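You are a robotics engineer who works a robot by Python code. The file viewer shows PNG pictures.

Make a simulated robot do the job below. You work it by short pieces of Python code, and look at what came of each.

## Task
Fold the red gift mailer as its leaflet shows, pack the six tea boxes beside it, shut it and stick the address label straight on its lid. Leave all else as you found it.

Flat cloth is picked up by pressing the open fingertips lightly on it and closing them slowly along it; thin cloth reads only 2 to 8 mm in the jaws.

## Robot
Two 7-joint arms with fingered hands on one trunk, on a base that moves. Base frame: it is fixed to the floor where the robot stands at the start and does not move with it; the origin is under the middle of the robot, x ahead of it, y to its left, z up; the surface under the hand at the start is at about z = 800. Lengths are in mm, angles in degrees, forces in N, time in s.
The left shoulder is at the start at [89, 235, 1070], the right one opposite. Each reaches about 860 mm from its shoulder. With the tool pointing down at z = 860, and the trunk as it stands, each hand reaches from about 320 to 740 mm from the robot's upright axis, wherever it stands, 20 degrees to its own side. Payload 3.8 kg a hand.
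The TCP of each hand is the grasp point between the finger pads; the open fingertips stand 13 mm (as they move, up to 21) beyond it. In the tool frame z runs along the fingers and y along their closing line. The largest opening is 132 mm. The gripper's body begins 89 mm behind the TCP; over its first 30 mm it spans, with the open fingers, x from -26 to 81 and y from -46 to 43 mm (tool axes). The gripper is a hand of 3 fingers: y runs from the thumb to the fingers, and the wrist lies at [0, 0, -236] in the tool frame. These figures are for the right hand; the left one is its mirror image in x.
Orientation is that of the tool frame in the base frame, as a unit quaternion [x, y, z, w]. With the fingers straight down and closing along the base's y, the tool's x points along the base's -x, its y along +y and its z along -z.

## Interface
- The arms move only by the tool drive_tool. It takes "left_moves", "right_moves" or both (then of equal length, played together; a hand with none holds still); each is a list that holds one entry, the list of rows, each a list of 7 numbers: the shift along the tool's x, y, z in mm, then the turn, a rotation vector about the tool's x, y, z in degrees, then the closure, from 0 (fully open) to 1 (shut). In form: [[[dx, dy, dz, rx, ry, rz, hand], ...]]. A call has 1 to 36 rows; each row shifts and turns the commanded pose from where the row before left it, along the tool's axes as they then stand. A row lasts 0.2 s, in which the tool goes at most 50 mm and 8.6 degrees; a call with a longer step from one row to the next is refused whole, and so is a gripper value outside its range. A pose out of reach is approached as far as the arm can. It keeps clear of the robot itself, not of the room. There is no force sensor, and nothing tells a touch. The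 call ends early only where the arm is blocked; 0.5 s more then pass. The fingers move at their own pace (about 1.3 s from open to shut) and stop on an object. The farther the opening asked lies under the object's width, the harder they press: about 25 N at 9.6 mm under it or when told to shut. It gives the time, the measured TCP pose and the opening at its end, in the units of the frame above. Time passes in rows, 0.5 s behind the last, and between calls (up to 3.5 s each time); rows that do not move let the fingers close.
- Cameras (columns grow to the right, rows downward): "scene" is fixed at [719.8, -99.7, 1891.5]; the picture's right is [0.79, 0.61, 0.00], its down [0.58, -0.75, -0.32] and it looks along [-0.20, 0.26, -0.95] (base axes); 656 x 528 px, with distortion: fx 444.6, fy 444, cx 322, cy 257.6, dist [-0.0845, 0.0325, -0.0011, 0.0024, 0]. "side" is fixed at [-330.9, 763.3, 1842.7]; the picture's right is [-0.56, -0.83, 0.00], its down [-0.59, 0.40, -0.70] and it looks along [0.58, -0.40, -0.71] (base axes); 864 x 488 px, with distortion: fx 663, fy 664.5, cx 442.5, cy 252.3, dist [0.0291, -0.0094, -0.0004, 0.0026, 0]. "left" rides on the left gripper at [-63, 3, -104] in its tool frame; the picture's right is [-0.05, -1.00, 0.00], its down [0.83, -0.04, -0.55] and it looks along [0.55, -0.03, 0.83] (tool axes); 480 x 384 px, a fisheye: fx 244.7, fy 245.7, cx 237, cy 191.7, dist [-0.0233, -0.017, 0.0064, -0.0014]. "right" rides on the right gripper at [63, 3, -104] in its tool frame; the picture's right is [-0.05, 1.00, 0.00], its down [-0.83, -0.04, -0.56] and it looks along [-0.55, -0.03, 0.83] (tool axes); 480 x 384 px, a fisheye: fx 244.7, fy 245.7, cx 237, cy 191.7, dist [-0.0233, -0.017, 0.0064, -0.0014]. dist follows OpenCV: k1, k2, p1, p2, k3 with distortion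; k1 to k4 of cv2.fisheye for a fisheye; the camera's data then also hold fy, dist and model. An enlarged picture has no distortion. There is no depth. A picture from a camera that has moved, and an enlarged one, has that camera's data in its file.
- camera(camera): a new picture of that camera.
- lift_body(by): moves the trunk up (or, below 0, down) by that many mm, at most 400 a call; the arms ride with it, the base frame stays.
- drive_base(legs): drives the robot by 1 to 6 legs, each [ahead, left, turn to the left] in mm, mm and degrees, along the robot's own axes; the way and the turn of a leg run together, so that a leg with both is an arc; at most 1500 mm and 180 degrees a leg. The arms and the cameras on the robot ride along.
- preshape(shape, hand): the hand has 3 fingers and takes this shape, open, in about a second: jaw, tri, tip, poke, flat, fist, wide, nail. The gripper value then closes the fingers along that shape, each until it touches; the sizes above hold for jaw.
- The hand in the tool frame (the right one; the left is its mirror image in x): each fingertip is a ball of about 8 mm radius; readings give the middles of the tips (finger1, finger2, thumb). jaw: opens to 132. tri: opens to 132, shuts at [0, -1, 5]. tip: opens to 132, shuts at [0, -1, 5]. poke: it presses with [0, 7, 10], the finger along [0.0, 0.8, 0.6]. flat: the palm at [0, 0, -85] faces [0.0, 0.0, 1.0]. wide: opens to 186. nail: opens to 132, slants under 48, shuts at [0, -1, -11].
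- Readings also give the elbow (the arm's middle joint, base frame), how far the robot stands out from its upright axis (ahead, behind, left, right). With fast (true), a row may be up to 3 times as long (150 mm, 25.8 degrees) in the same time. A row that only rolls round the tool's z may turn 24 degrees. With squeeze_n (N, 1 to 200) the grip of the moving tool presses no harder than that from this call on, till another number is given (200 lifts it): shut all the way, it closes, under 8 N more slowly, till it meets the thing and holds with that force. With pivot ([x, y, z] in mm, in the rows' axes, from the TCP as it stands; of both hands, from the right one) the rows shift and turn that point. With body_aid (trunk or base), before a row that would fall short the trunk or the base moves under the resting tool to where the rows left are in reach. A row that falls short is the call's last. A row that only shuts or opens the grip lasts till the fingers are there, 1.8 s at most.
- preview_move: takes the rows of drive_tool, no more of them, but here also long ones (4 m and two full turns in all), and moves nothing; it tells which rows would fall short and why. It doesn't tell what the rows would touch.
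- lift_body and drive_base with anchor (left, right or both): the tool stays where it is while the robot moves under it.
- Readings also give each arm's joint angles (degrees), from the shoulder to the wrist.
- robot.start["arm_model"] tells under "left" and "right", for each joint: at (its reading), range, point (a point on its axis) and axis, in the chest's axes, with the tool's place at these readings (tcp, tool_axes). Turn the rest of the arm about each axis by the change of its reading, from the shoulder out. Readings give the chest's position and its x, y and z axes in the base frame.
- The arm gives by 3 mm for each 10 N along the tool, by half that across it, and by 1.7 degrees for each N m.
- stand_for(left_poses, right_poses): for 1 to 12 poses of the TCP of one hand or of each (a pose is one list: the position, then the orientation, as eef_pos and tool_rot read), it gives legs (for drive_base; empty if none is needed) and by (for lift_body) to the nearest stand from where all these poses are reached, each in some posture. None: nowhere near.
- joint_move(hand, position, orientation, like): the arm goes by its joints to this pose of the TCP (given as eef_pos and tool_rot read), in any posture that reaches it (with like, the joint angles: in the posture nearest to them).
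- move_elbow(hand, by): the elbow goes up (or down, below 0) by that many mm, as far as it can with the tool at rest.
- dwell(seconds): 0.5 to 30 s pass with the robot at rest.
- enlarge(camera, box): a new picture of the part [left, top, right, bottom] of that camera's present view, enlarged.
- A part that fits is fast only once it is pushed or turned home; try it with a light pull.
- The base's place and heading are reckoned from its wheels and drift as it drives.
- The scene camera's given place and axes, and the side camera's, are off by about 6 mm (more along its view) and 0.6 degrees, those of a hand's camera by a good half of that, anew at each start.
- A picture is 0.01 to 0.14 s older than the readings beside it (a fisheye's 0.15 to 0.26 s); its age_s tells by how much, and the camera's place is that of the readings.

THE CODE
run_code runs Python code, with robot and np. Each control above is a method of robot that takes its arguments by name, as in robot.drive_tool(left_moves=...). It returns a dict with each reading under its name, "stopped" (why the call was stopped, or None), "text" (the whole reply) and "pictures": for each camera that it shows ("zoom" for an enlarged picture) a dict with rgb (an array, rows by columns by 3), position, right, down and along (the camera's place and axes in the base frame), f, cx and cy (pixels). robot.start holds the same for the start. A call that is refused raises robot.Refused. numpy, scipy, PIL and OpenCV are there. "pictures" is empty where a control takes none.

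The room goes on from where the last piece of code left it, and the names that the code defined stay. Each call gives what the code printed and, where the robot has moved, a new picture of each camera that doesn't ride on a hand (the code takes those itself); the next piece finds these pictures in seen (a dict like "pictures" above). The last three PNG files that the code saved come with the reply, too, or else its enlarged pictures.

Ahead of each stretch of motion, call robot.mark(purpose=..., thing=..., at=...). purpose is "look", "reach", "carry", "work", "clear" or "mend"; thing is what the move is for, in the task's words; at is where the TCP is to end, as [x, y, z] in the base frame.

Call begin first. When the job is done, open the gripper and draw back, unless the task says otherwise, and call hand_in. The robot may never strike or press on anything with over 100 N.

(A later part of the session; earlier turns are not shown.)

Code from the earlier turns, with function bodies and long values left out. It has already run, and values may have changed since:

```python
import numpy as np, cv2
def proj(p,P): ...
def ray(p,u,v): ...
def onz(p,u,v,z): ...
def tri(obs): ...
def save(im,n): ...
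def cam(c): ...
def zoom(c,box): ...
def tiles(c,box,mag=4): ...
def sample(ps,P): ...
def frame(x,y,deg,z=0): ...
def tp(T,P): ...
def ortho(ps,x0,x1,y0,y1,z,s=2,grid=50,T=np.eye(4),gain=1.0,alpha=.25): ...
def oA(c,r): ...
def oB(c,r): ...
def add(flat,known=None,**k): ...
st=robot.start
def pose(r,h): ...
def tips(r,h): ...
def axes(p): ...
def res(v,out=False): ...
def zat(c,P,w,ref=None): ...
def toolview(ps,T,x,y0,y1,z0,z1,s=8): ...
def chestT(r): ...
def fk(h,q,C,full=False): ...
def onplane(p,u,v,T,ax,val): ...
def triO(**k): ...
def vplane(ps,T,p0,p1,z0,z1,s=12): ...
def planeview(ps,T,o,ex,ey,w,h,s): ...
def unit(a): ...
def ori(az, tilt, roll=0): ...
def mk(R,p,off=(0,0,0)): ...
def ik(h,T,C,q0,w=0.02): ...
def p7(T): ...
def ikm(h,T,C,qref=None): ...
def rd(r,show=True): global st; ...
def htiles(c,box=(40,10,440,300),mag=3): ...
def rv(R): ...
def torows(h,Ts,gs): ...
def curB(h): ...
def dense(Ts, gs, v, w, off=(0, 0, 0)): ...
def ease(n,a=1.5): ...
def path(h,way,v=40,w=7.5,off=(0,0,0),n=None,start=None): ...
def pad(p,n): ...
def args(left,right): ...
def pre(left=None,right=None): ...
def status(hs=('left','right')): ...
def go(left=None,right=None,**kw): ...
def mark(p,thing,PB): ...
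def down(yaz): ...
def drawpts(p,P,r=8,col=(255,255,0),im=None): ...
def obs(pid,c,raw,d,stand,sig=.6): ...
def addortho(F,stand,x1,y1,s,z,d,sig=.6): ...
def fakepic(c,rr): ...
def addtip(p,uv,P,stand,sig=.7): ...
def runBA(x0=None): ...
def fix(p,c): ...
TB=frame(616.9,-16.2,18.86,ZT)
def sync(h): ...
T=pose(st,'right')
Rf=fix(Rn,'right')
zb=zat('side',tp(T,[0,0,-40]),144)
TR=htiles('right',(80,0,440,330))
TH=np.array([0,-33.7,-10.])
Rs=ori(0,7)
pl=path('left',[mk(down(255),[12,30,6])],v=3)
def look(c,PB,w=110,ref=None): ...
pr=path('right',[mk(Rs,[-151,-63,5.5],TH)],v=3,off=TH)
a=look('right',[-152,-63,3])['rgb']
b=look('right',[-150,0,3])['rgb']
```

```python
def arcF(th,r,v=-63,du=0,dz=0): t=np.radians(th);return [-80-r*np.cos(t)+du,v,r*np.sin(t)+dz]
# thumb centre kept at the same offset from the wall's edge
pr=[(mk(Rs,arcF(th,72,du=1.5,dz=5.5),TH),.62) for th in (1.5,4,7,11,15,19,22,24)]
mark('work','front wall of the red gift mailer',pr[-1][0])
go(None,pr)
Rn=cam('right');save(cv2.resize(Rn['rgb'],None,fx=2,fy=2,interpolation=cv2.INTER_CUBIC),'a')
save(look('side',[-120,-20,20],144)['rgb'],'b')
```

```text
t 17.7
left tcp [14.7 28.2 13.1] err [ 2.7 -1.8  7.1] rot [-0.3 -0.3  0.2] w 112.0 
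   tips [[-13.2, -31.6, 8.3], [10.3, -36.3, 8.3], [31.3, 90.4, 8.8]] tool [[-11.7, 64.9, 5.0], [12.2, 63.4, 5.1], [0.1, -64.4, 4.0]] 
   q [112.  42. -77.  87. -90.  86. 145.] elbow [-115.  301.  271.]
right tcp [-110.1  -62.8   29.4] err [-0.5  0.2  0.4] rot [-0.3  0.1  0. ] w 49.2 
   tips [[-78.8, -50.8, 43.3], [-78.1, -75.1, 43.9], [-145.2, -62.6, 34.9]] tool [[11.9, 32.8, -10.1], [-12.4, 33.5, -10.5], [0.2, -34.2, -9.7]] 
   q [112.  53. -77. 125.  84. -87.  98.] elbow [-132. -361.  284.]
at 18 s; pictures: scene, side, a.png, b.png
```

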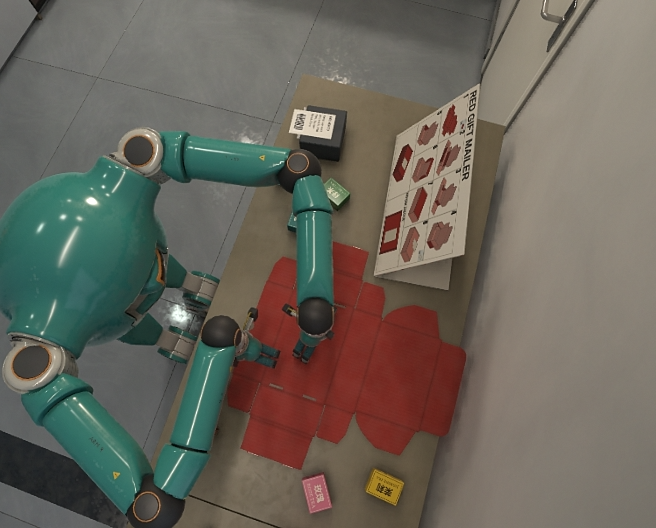

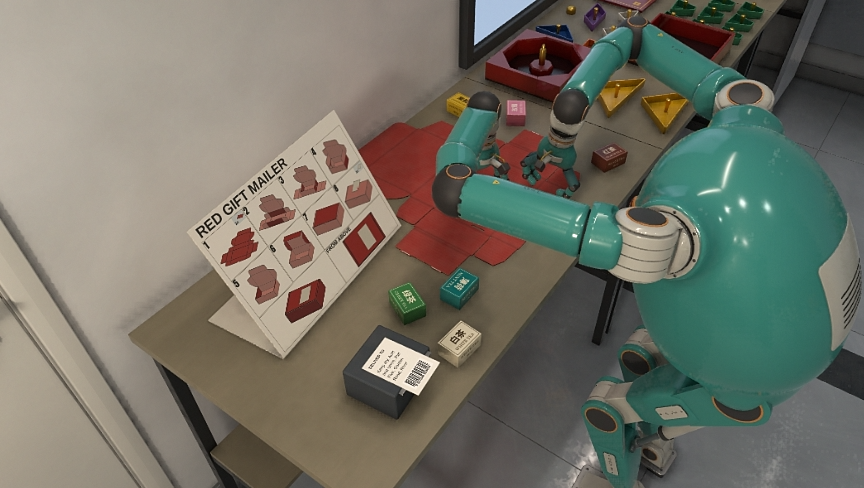

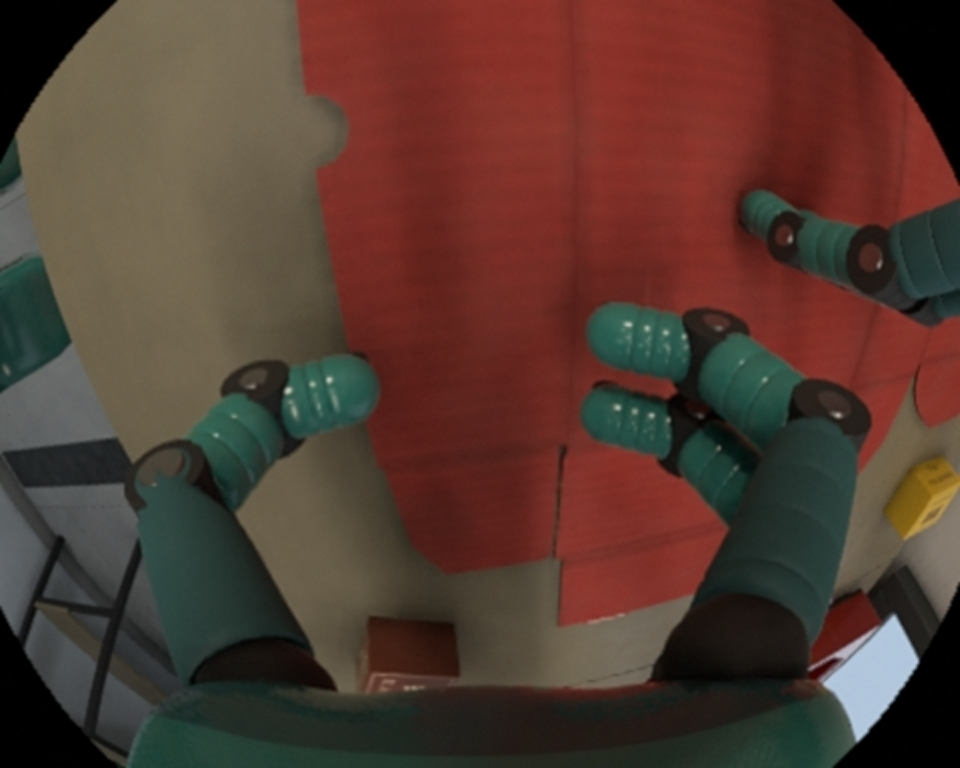

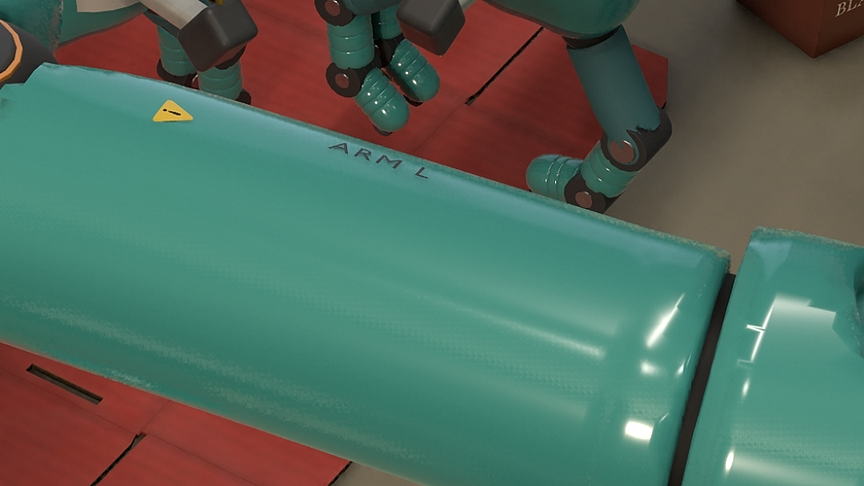

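```python
def stiles(box=(210,220,480,480),mag=5): return [fix(p,'scene') for p in tiles('scene',list(box),mag)]
def dtiles(box=(330,90,620,300),mag=5): return [fix(p,'side') for p in tiles('side',list(box),mag)]
TS=stiles();TD=dtiles();TR=htiles('right',(80,0,440,330))
save(ortho(TS,-200,400,-320,320,1,2,grid=20,T=TB,gain=1.4,alpha=.15),'a')
save(ortho(TR,-200,40,-220,80,3,4,grid=10,T=TB,gain=1.4,alpha=.15),'b')
save(look('side',[-120,150,0],144)['rgb'],'c')
```

```text
at 18 s; pictures: a.png, b.png, c.png
```

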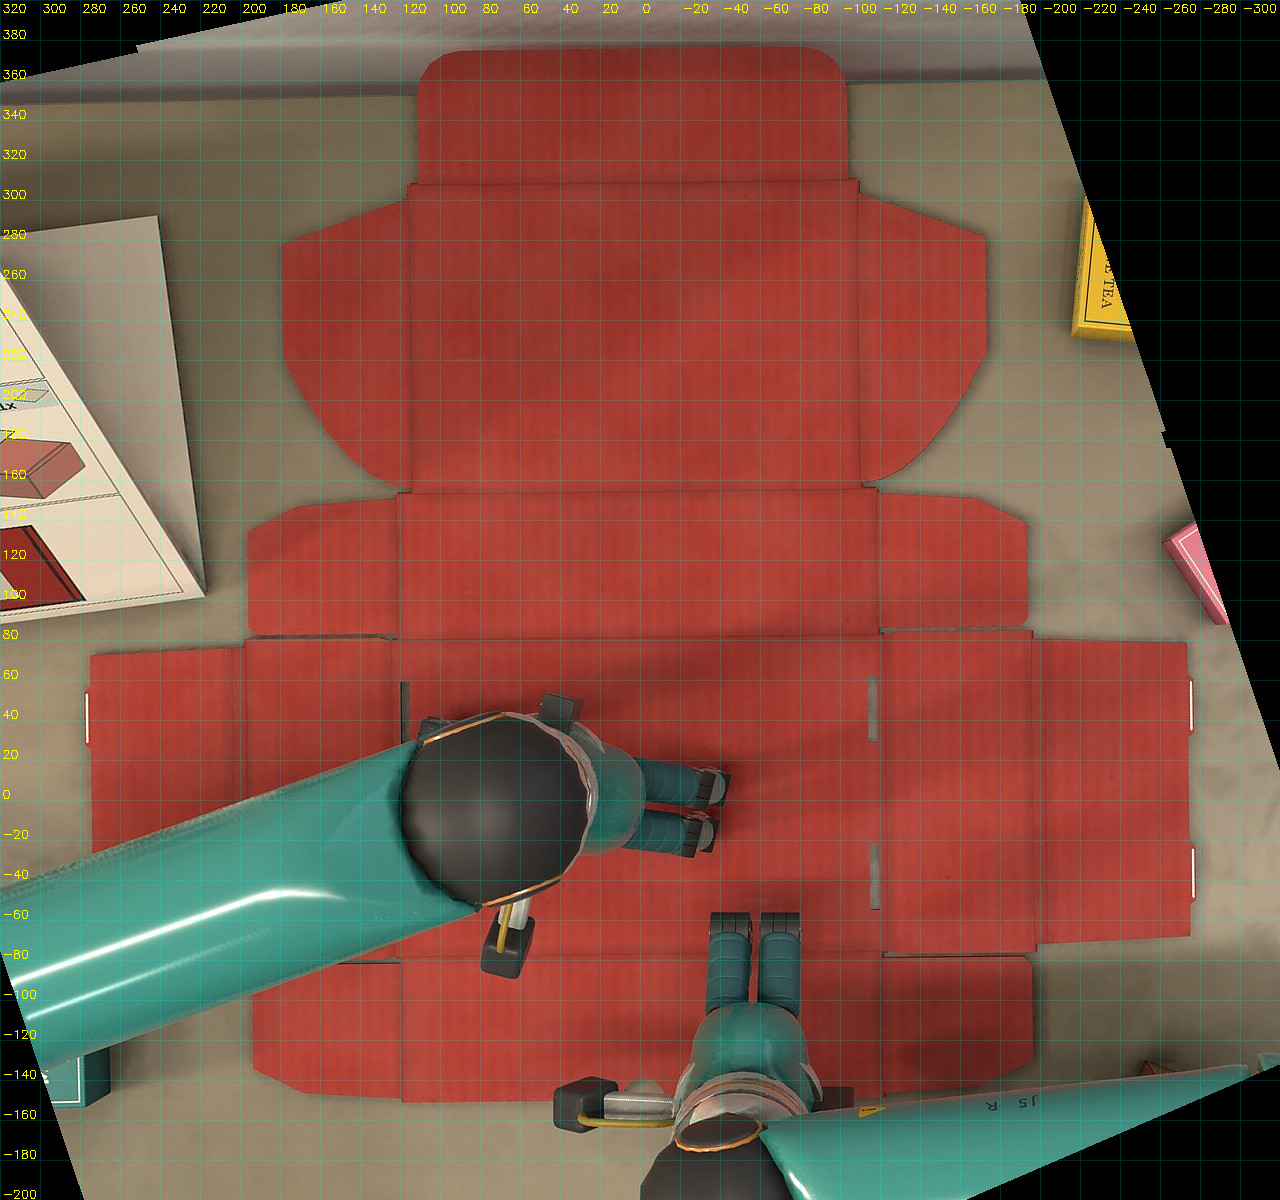

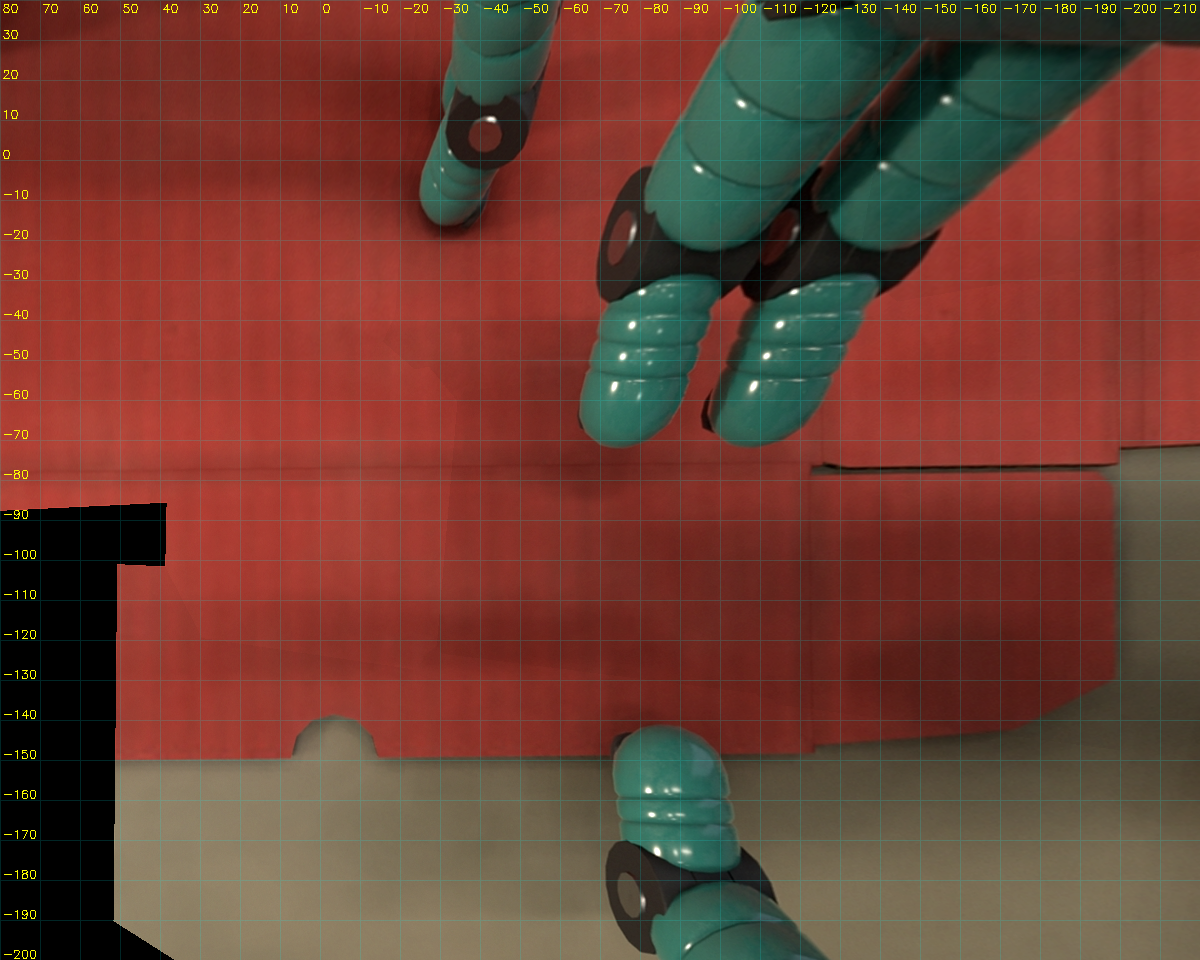

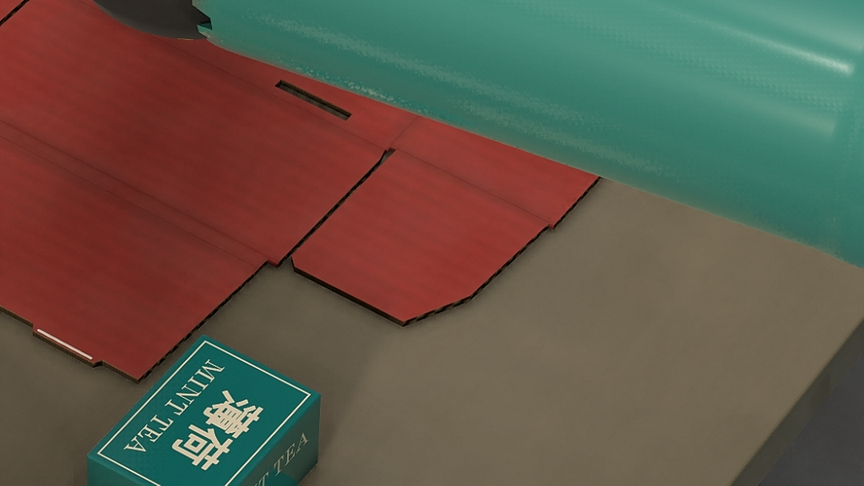

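```python
def earview(): return np.clip(look('side',[-125,170,0],144)['rgb'][140:360,280:620]*1.5,0,255).astype(np.uint8)
e0=earview()
Rs=ori(0,4)
mark('mend','front wall of the red gift mailer',mk(Rs,[-150,-24,10],TH))
pr=path('right',[mk(Rs,[-161,-35,22],TH),mk(Rs,[-162,-24,5],TH)],v=14,off=TH)
pr+=path('right',[mk(Rs,[-150,-24,5],TH)],v=4,off=TH,start=pr[-1])
pr+=[(mk(Rs,[-150,-24,z],TH),.62) for z in (6.5,8.5,10.5,12)]
pl=path('left',[mk(down(255),[12,30,4])],v=3)
go(pl,pr)
e1=earview();save(cv2.resize(np.hstack([e0,e1]),None,fx=2,fy=2,interpolation=cv2.INTER_CUBIC),'a')
save(np.hstack([look('right',[-150,-24,8],90)['rgb'],look('right',[-150,30,5],90)['rgb']]),'b')
```

```text
t 21.2
left tcp [14.7 28.1 13.3] err [ 2.7 -1.9  9.3] rot [-0.5 -0.3  0.2] w 112.1 
   tips [[-13.5, -31.0, 9.1], [10.2, -36.4, 8.7], [31.3, 90.3, 8.9]] tool [[-12.1, 64.3, 4.5], [12.2, 63.4, 5.1], [0.1, -64.4, 4.0]] 
   q [112.  42. -77.  88. -90.  86. 145.] elbow [-111.  299.  267.]
right tcp [-118.4  -24.9    5.4] err [-2.7 -0.9  1. ] rot [-0.4  0.2  0. ] w 50.4 
   tips [[-86.3, -12.9, 17.6], [-85.7, -37.2, 18.2], [-154.0, -25.7, 12.6]] tool [[11.9, 32.8, -10.1], [-12.4, 33.5, -10.5], [-0.9, -35.1, -9.5]] 
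   q [111.  44. -79. 119.  84. -86.  99.] elbow [-117. -321.  268.]
at 21 s; pictures: scene, side, a.png, b.png
```

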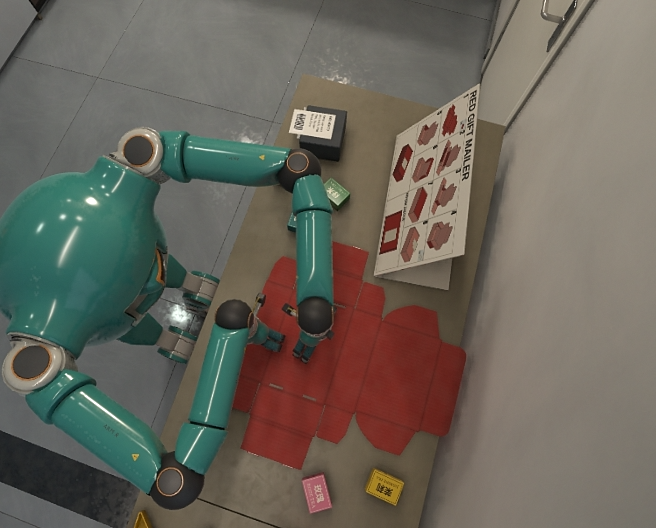

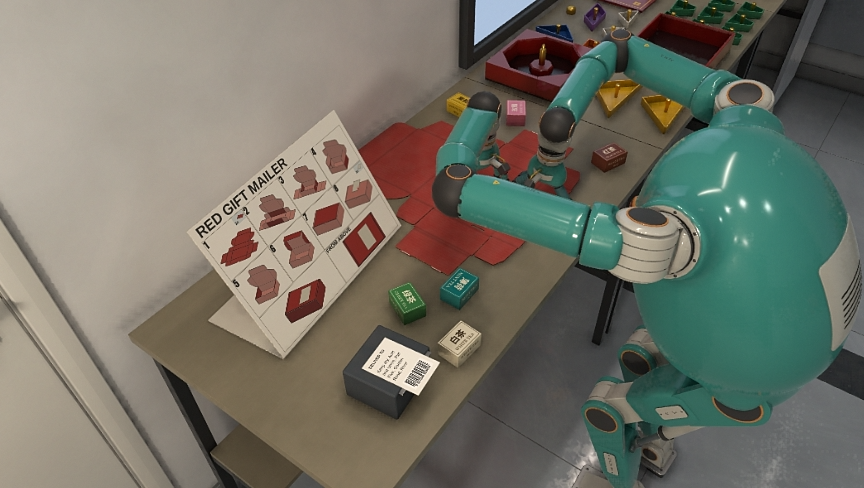

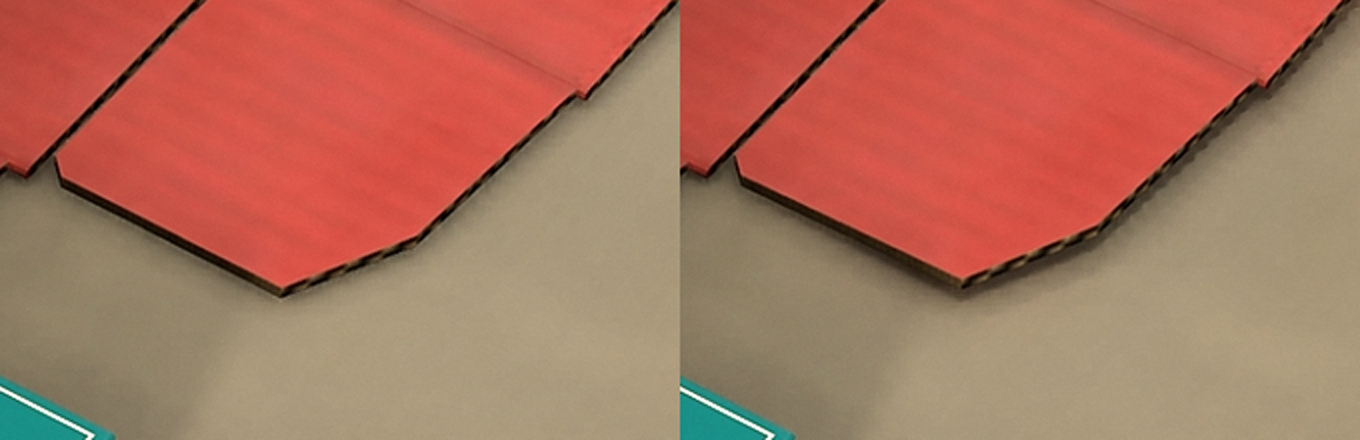

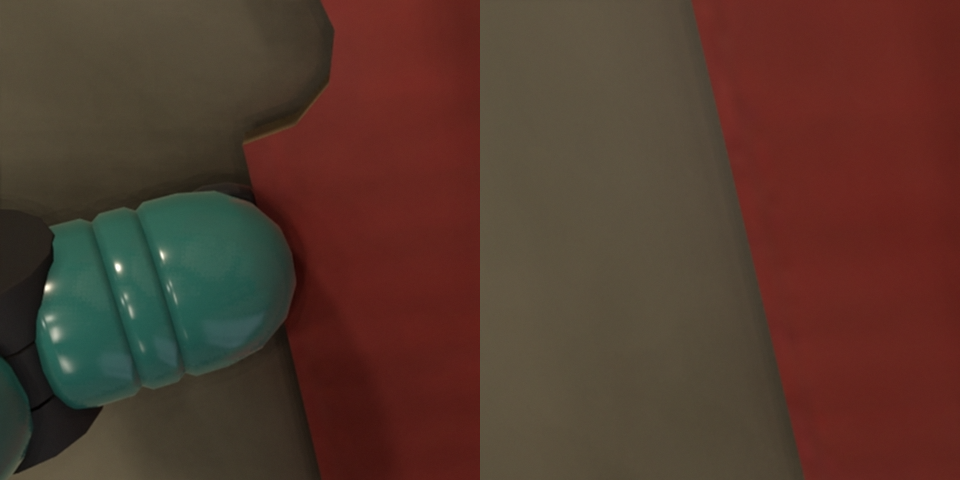

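```python
NT=TH+np.array([0,6.3*np.cos(np.radians(4))-8*np.sin(np.radians(4)),8*np.cos(np.radians(4))+6.3*np.sin(np.radians(4))]);print(NT,tp(curB('right'),NT))
def arcF(th,r,v): t=np.radians(th);return [-78-r*np.cos(t),v,r*np.sin(t)-1]
pr=[(mk(ori(0,tl_),arcF(th,rr,-24),NT),.62) for th,rr,tl_ in ((6.5,65.7,3.5),(10,65.5,2.5),(14,65.3,1.5),(18,65.1,.5),(20,65,0))]
mark('work','front wall of the red gift mailer',pr[-1][0])
go(None,pr)
e2=earview();save(cv2.resize(np.hstack([e1,e2]),None,fx=2,fy=2,interpolation=cv2.INTER_CUBIC),'a')
Rn=cam('right');save(np.hstack([zat('right',tips(st,'right')[2],90,Rn)['rgb'][:384],Rn['rgb']]),'b')
```

```text
[  0.  -28.   -1.6] [-143.7  -24.     4. ]
t 23.4
left tcp [14.8 28.2 13.2] err [ 2.8 -1.8  9.2] rot [-0.5 -0.3  0.2] w 112.0 
   tips [[-13.3, -30.9, 9.0], [9.5, -36.5, 8.3], [31.4, 90.4, 8.8]] tool [[-12.1, 64.3, 4.5], [11.4, 63.9, 5.4], [0.1, -64.4, 4.0]] 
   q [112.  42. -77.  88. -90.  86. 145.] elbow [-111.  299.  267.]
right tcp [-110.9  -23.1   20.4] err [0.2 0.9 0.7] rot [-0.6  0.1 -0.3] w 49.9 
   tips [[-78.0, -11.2, 30.3], [-77.5, -35.5, 31.0], [-144.9, -22.5, 32.2]] tool [[11.9, 32.8, -10.1], [-12.4, 33.5, -10.5], [0.3, -34.0, -11.7]] 
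   q [112.  45. -77. 114.  90. -87.  95.] elbow [-117. -320.  274.]
at 23 s; pictures: scene, side, a.png, b.png
```

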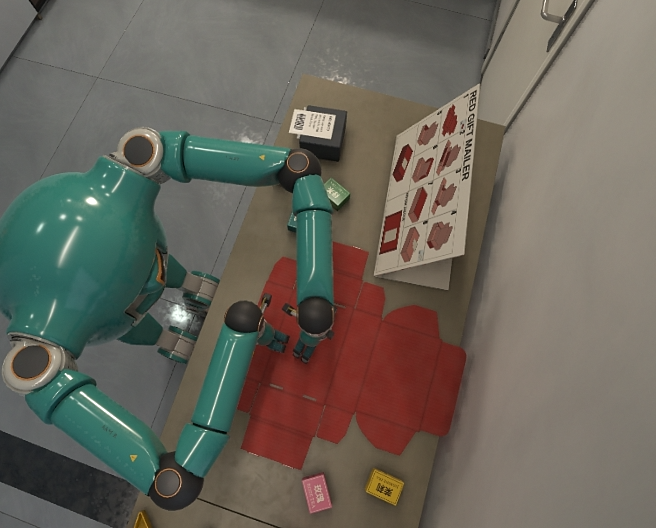

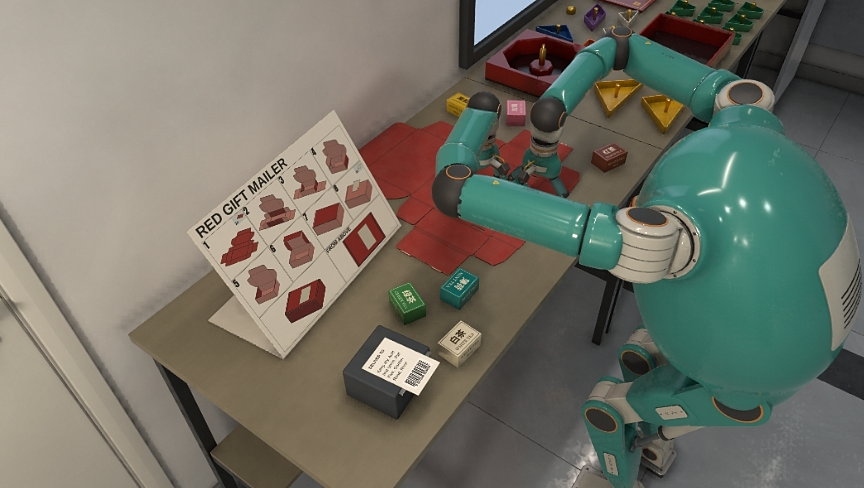

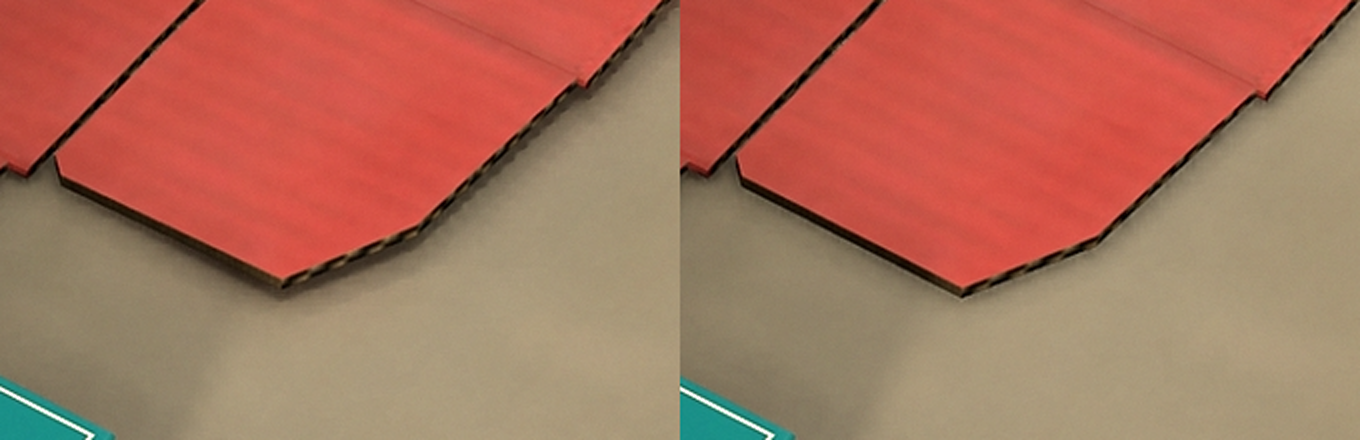

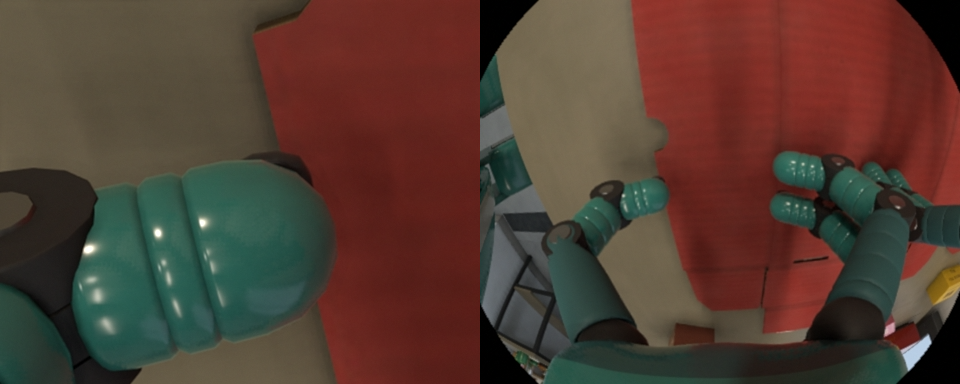

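```python
mark('mend','front wall of the red gift mailer',[-128,-24,15])
pr=path('right',[(mk(ori(0,6),[-122,-24,24]),.52)],v=8,n=3)
go(None,pr)
T=pose(st,'right');Rn=cam('right');Rf=fix(Rn,'right')
save(cv2.resize(Rn['rgb'],None,fx=2,fy=2,interpolation=cv2.INTER_CUBIC),'a')
```

```text
t 24.5
left tcp [14.7 27.8 13.2] err [ 2.7 -2.2  9.2] rot [-0.2 -0.2  0.2] w 111.8 
   tips [[-13.5, -31.2, 8.8], [10.5, -37.8, 8.1], [31.3, 90.1, 9.1]] tool [[-12.1, 64.3, 4.5], [12.7, 64.5, 5.3], [0.1, -64.4, 4.0]] 
   q [112.  41. -77.  87. -90.  86. 145.] elbow [-112.  301.  268.]
right tcp [-122.2  -22.5   24.1] err [-0.2  1.5  0.1] rot [-0.3 -0.  -0.4] w 62.7 
   tips [[-82.3, -9.7, 28.4], [-82.1, -34.5, 29.5], [-161.6, -22.3, 21.6]] tool [[13.0, 40.1, -0.2], [-11.8, 40.5, -1.1], [0.0, -39.4, -1.6]] 
   q [113.  45. -78. 122.  84. -87. 102.] elbow [-116. -317.  280.]
at 25 s; pictures: scene, side, a.png
```

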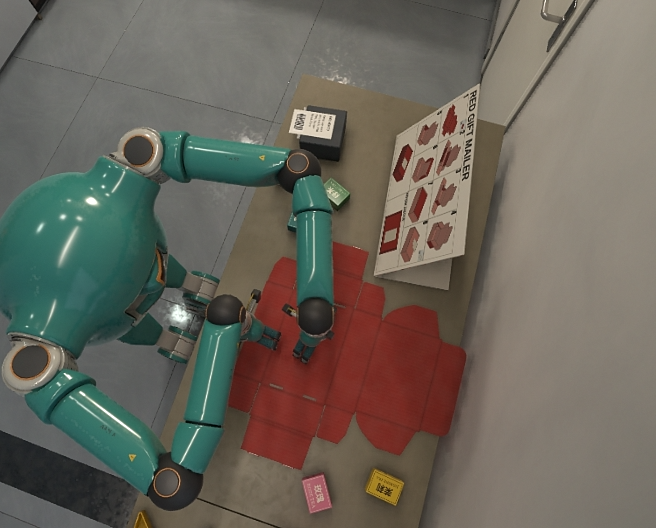

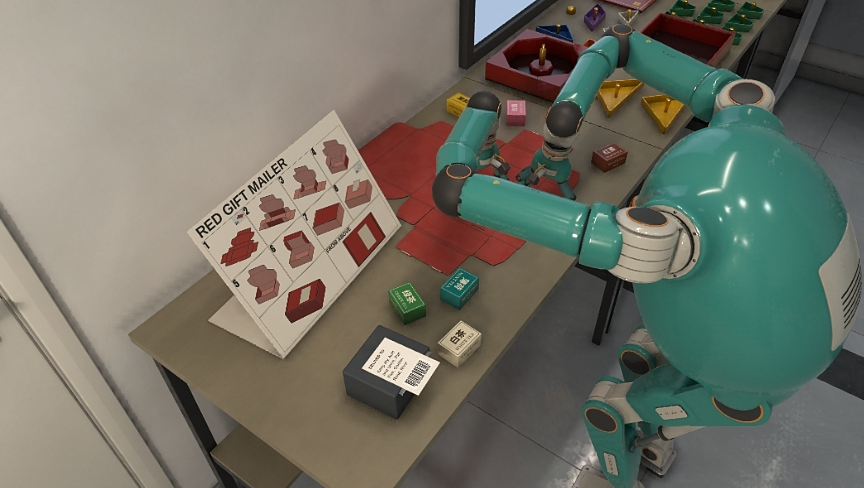

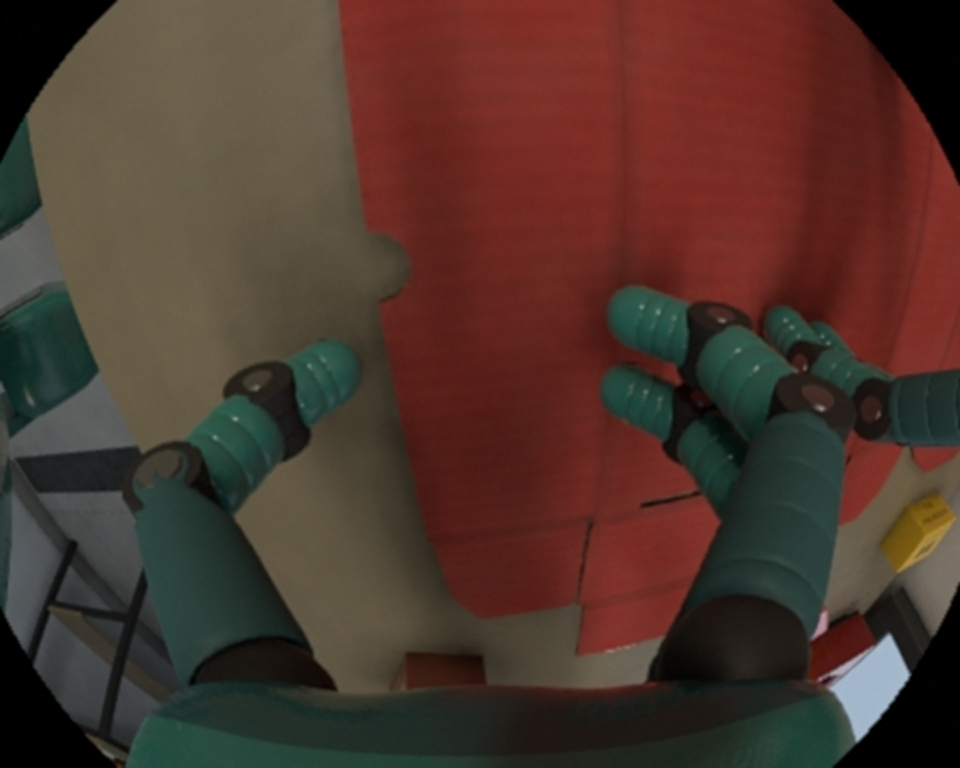

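```python
TH=np.array([0,-39.6,-1.2]);NT=TH+[0,-2.2,10.1]
Rs=ori(0,20)
mark('mend','front wall of the red gift mailer',mk(Rs,[-145,-24,-6],NT))
pr=path('right',[mk(Rs,[-157,-25,4],NT)],v=8,w=5,off=NT)
pr+=path('right',[mk(Rs,[-156,-25,-5.5],NT)],v=5,off=NT,start=pr[-1])
pr+=path('right',[mk(Rs,[-144.5,-25,-5.5],NT)],v=4,off=NT,start=pr[-1])
e0=earview()
go(None,pr)
e1=earview();save(cv2.resize(np.hstack([e0,e1]),None,fx=2,fy=2,interpolation=cv2.INTER_CUBIC),'a')
Rn=cam('right');save(np.clip(zat('right',tips(st,'right')[2],70,Rn)['rgb']*1.6,0,255).astype(np.uint8),'b')
```

```text
t 27.8
left tcp [14.6 27.7 13.3] err [ 2.6 -2.3  9.3] rot [-0.2 -0.3  0. ] w 111.8 
   tips [[-13.6, -31.4, 8.9], [10.3, -38.0, 8.2], [31.4, 89.8, 9.2]] tool [[-12.1, 64.3, 4.5], [12.7, 64.5, 5.3], [0.1, -64.4, 4.0]] 
   q [111.  41. -78.  87. -90.  85. 145.] elbow [-110.  298.  271.]
right tcp [-112.   -24.6   21.6] err [-3.7  0.4  4.4] rot [-0.3  1.   0.1] w 64.0 
   tips [[-74.1, -11.5, 34.8], [-74.0, -36.3, 35.9], [-152.1, -24.3, 9.7]] tool [[13.0, 40.1, -0.2], [-11.8, 40.5, -1.1], [0.4, -41.8, -1.8]] 
   q [114.  43. -82. 128.  70. -89. 111.] elbow [-116. -310.  283.]
at 28 s; pictures: scene, side, a.png, b.png
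```

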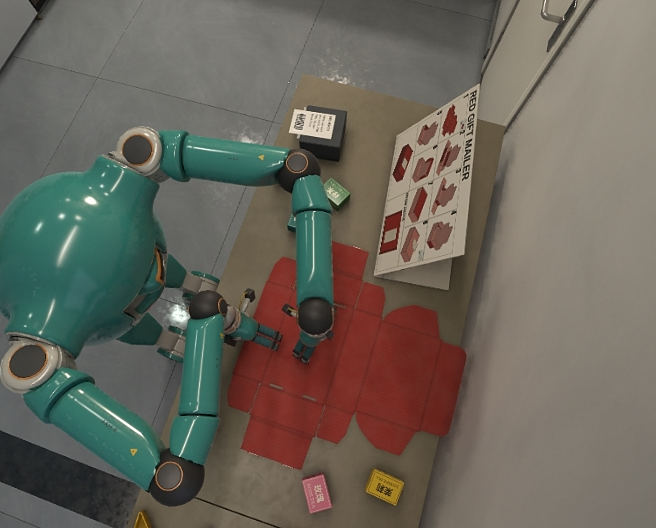

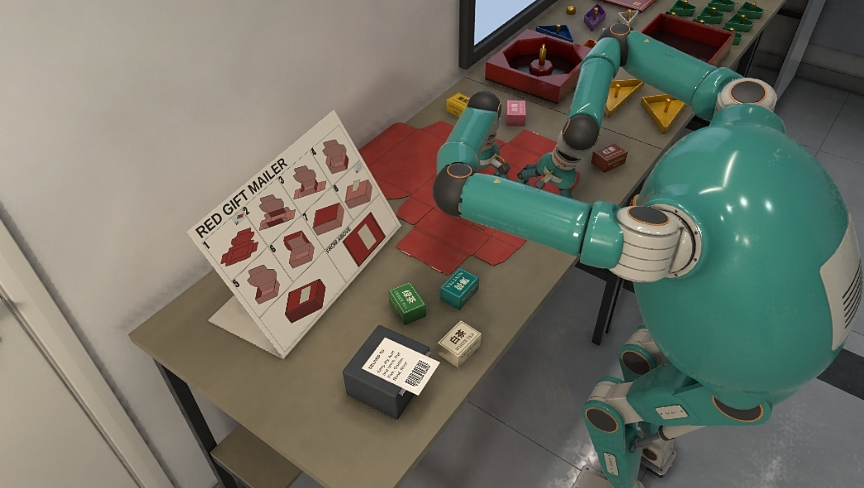

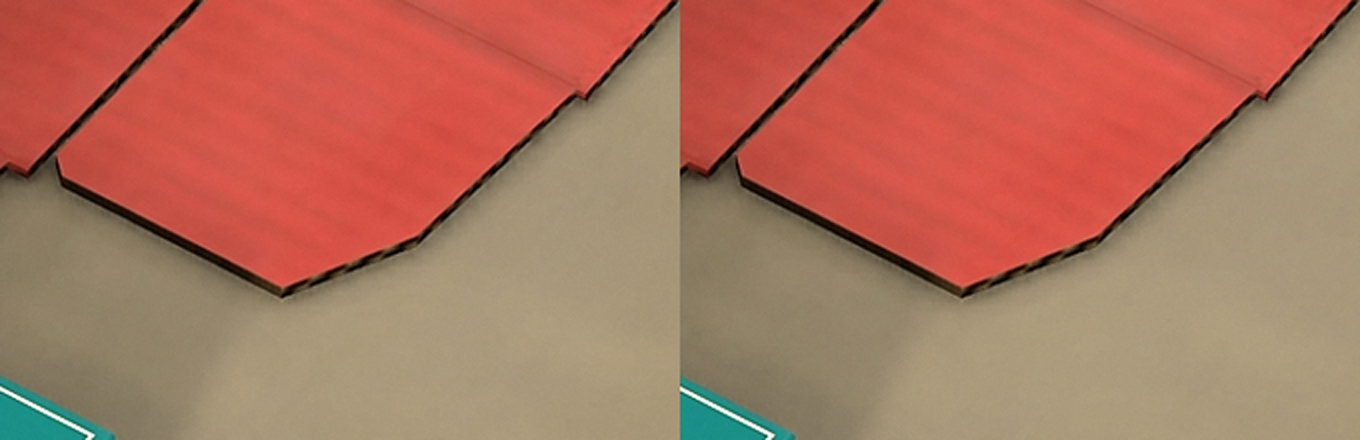

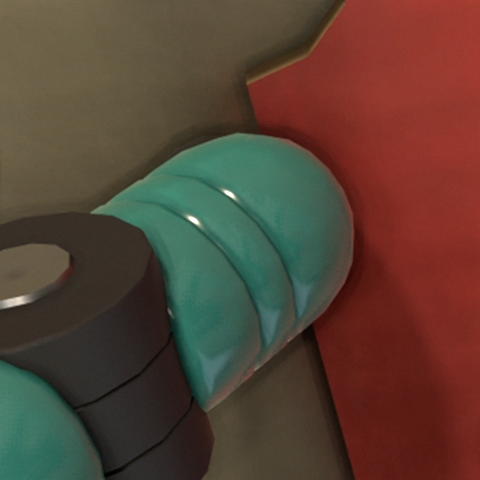

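```python
pr=[(mk(Rs,arcF(th,rr,-25),NT),.52) for th,rr in ((1,66.3),(10,66.3),(24,66.3),(38,66.3),(50,66),(55,65.7))]
mark('work','front wall of the red gift mailer',pr[-1][0])
go(None,pr)
def earview(): return np.clip(look('side',[-125,170,0],144)['rgb'][0:360,280:720]*1.5,0,255).astype(np.uint8)
save(cv2.resize(earview(),None,fx=2,fy=2,interpolation=cv2.INTER_CUBIC),'a')
Rn=cam('right');save(cv2.resize(Rn['rgb'],None,fx=2,fy=2,interpolation=cv2.INTER_CUBIC),'b')
```

```text
t 29.5
left tcp [14.8 28.  13.3] err [ 2.8 -2.   9.3] rot [-0.3 -0.2  0. ] w 111.8 
   tips [[-13.5, -31.0, 9.0], [10.4, -37.6, 8.3], [31.5, 90.2, 9.0]] tool [[-12.1, 64.3, 4.5], [12.7, 64.5, 5.3], [0.1, -64.4, 4.0]] 
   q [111.  41. -78.  87. -90.  85. 145.] elbow [-113.  299.  275.]
right tcp [-80.6 -25.1  75.8] err [-1.2 -0.1  0.3] rot [-0.2  0.1 -0.1] w 64.0 
   tips [[-43.0, -12.1, 89.6], [-42.9, -36.9, 90.6], [-119.5, -25.0, 64.3]] tool [[13.0, 40.1, -0.2], [-11.8, 40.5, -1.1], [0.1, -40.5, -2.4]] 
   q [118.  47. -77. 124.  77. -91. 104.] elbow [-120. -320.  317.]
at 30 s; pictures: scene, side, a.png, b.png
```

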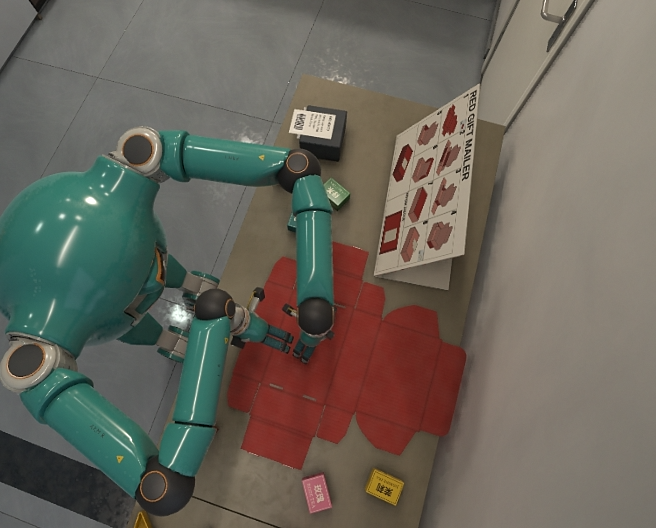

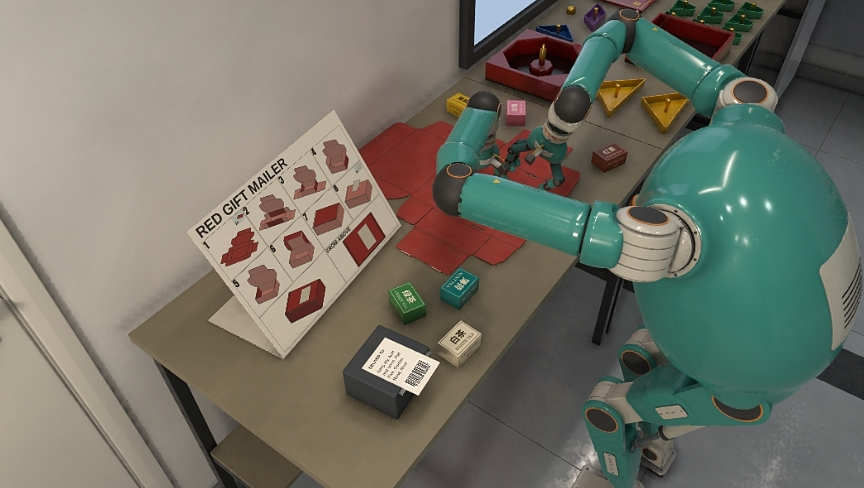

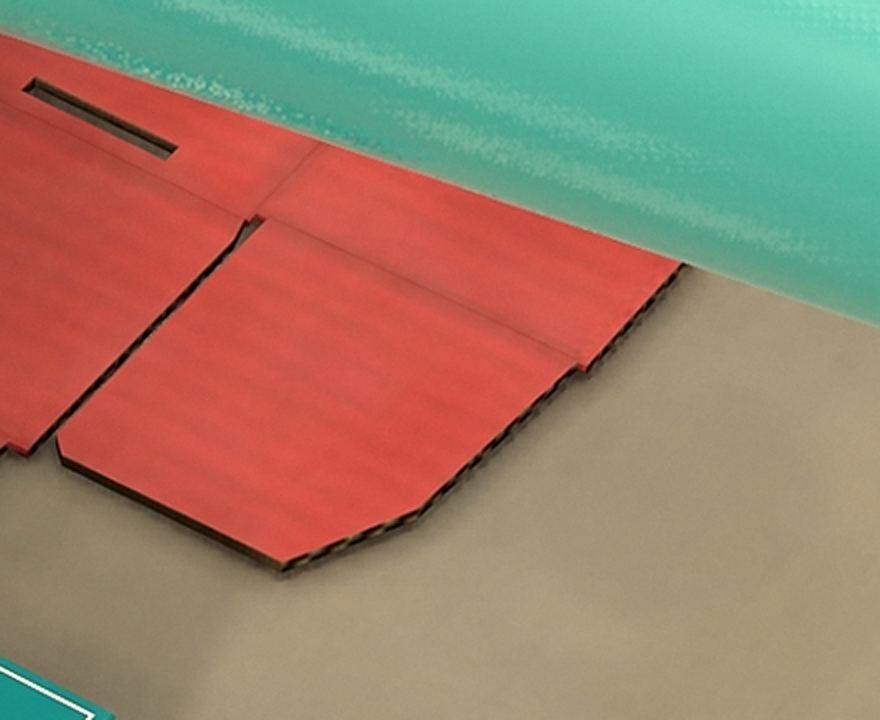

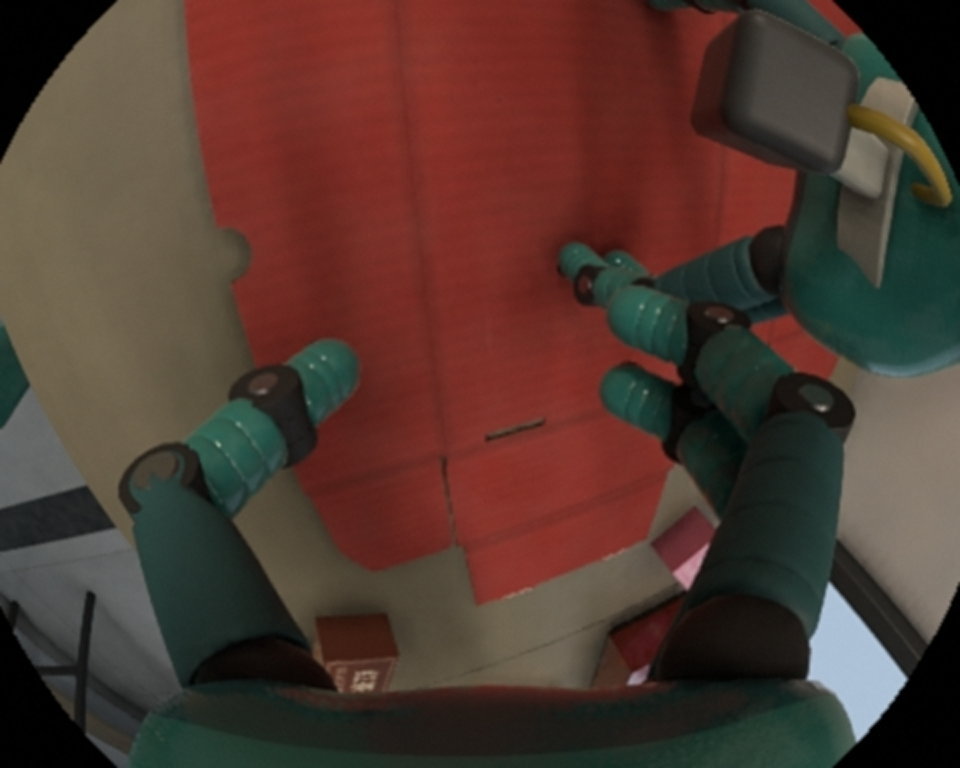

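```python
mark('mend','front wall of the red gift mailer',[-113,-25,20])
pr=path('right',[(mk(ori(0,12),[-108,-25,55]),.44),(mk(ori(0,3),[-113,-25,22]),.36)],v=22,w=6)
go(None,pr)
T=pose(st,'right');Rn=cam('right');Rf=fix(Rn,'right')
save(cv2.resize(Rn['rgb'],None,fx=2,fy=2,interpolation=cv2.INTER_CUBIC),'a')
save(cv2.resize(earview(),None,fx=2,fy=2,interpolation=cv2.INTER_CUBIC),'b')
```

```text
t 31.0
left tcp [14.7 27.8 13.1] err [ 2.7 -2.2  9.1] rot [-0.3 -0.2  0. ] w 111.6 
   tips [[-13.6, -31.2, 8.8], [10.3, -37.8, 8.1], [31.4, 90.0, 8.8]] tool [[-12.1, 64.3, 4.5], [12.7, 64.5, 5.3], [0.1, -64.4, 4.0]] 
   q [112.  41. -77.  87. -90.  86. 145.] elbow [-116.  299.  268.]
right tcp [-113.   -24.5   21. ] err [ 0.   0.5 -1. ] rot [-0.4  0.2  0. ] w 82.8 
   tips [[-61.8, -12.8, 18.6], [-61.7, -36.2, 18.6], [-163.4, -24.3, 14.3]] tool [[11.7, 51.0, 4.8], [-11.7, 51.1, 5.0], [0.3, -50.7, 4.2]] 
   q [112.  45. -78. 117.  87. -86.  97.] elbow [-115. -320.  280.]
at 31 s; pictures: scene, side, a.png, b.png
```

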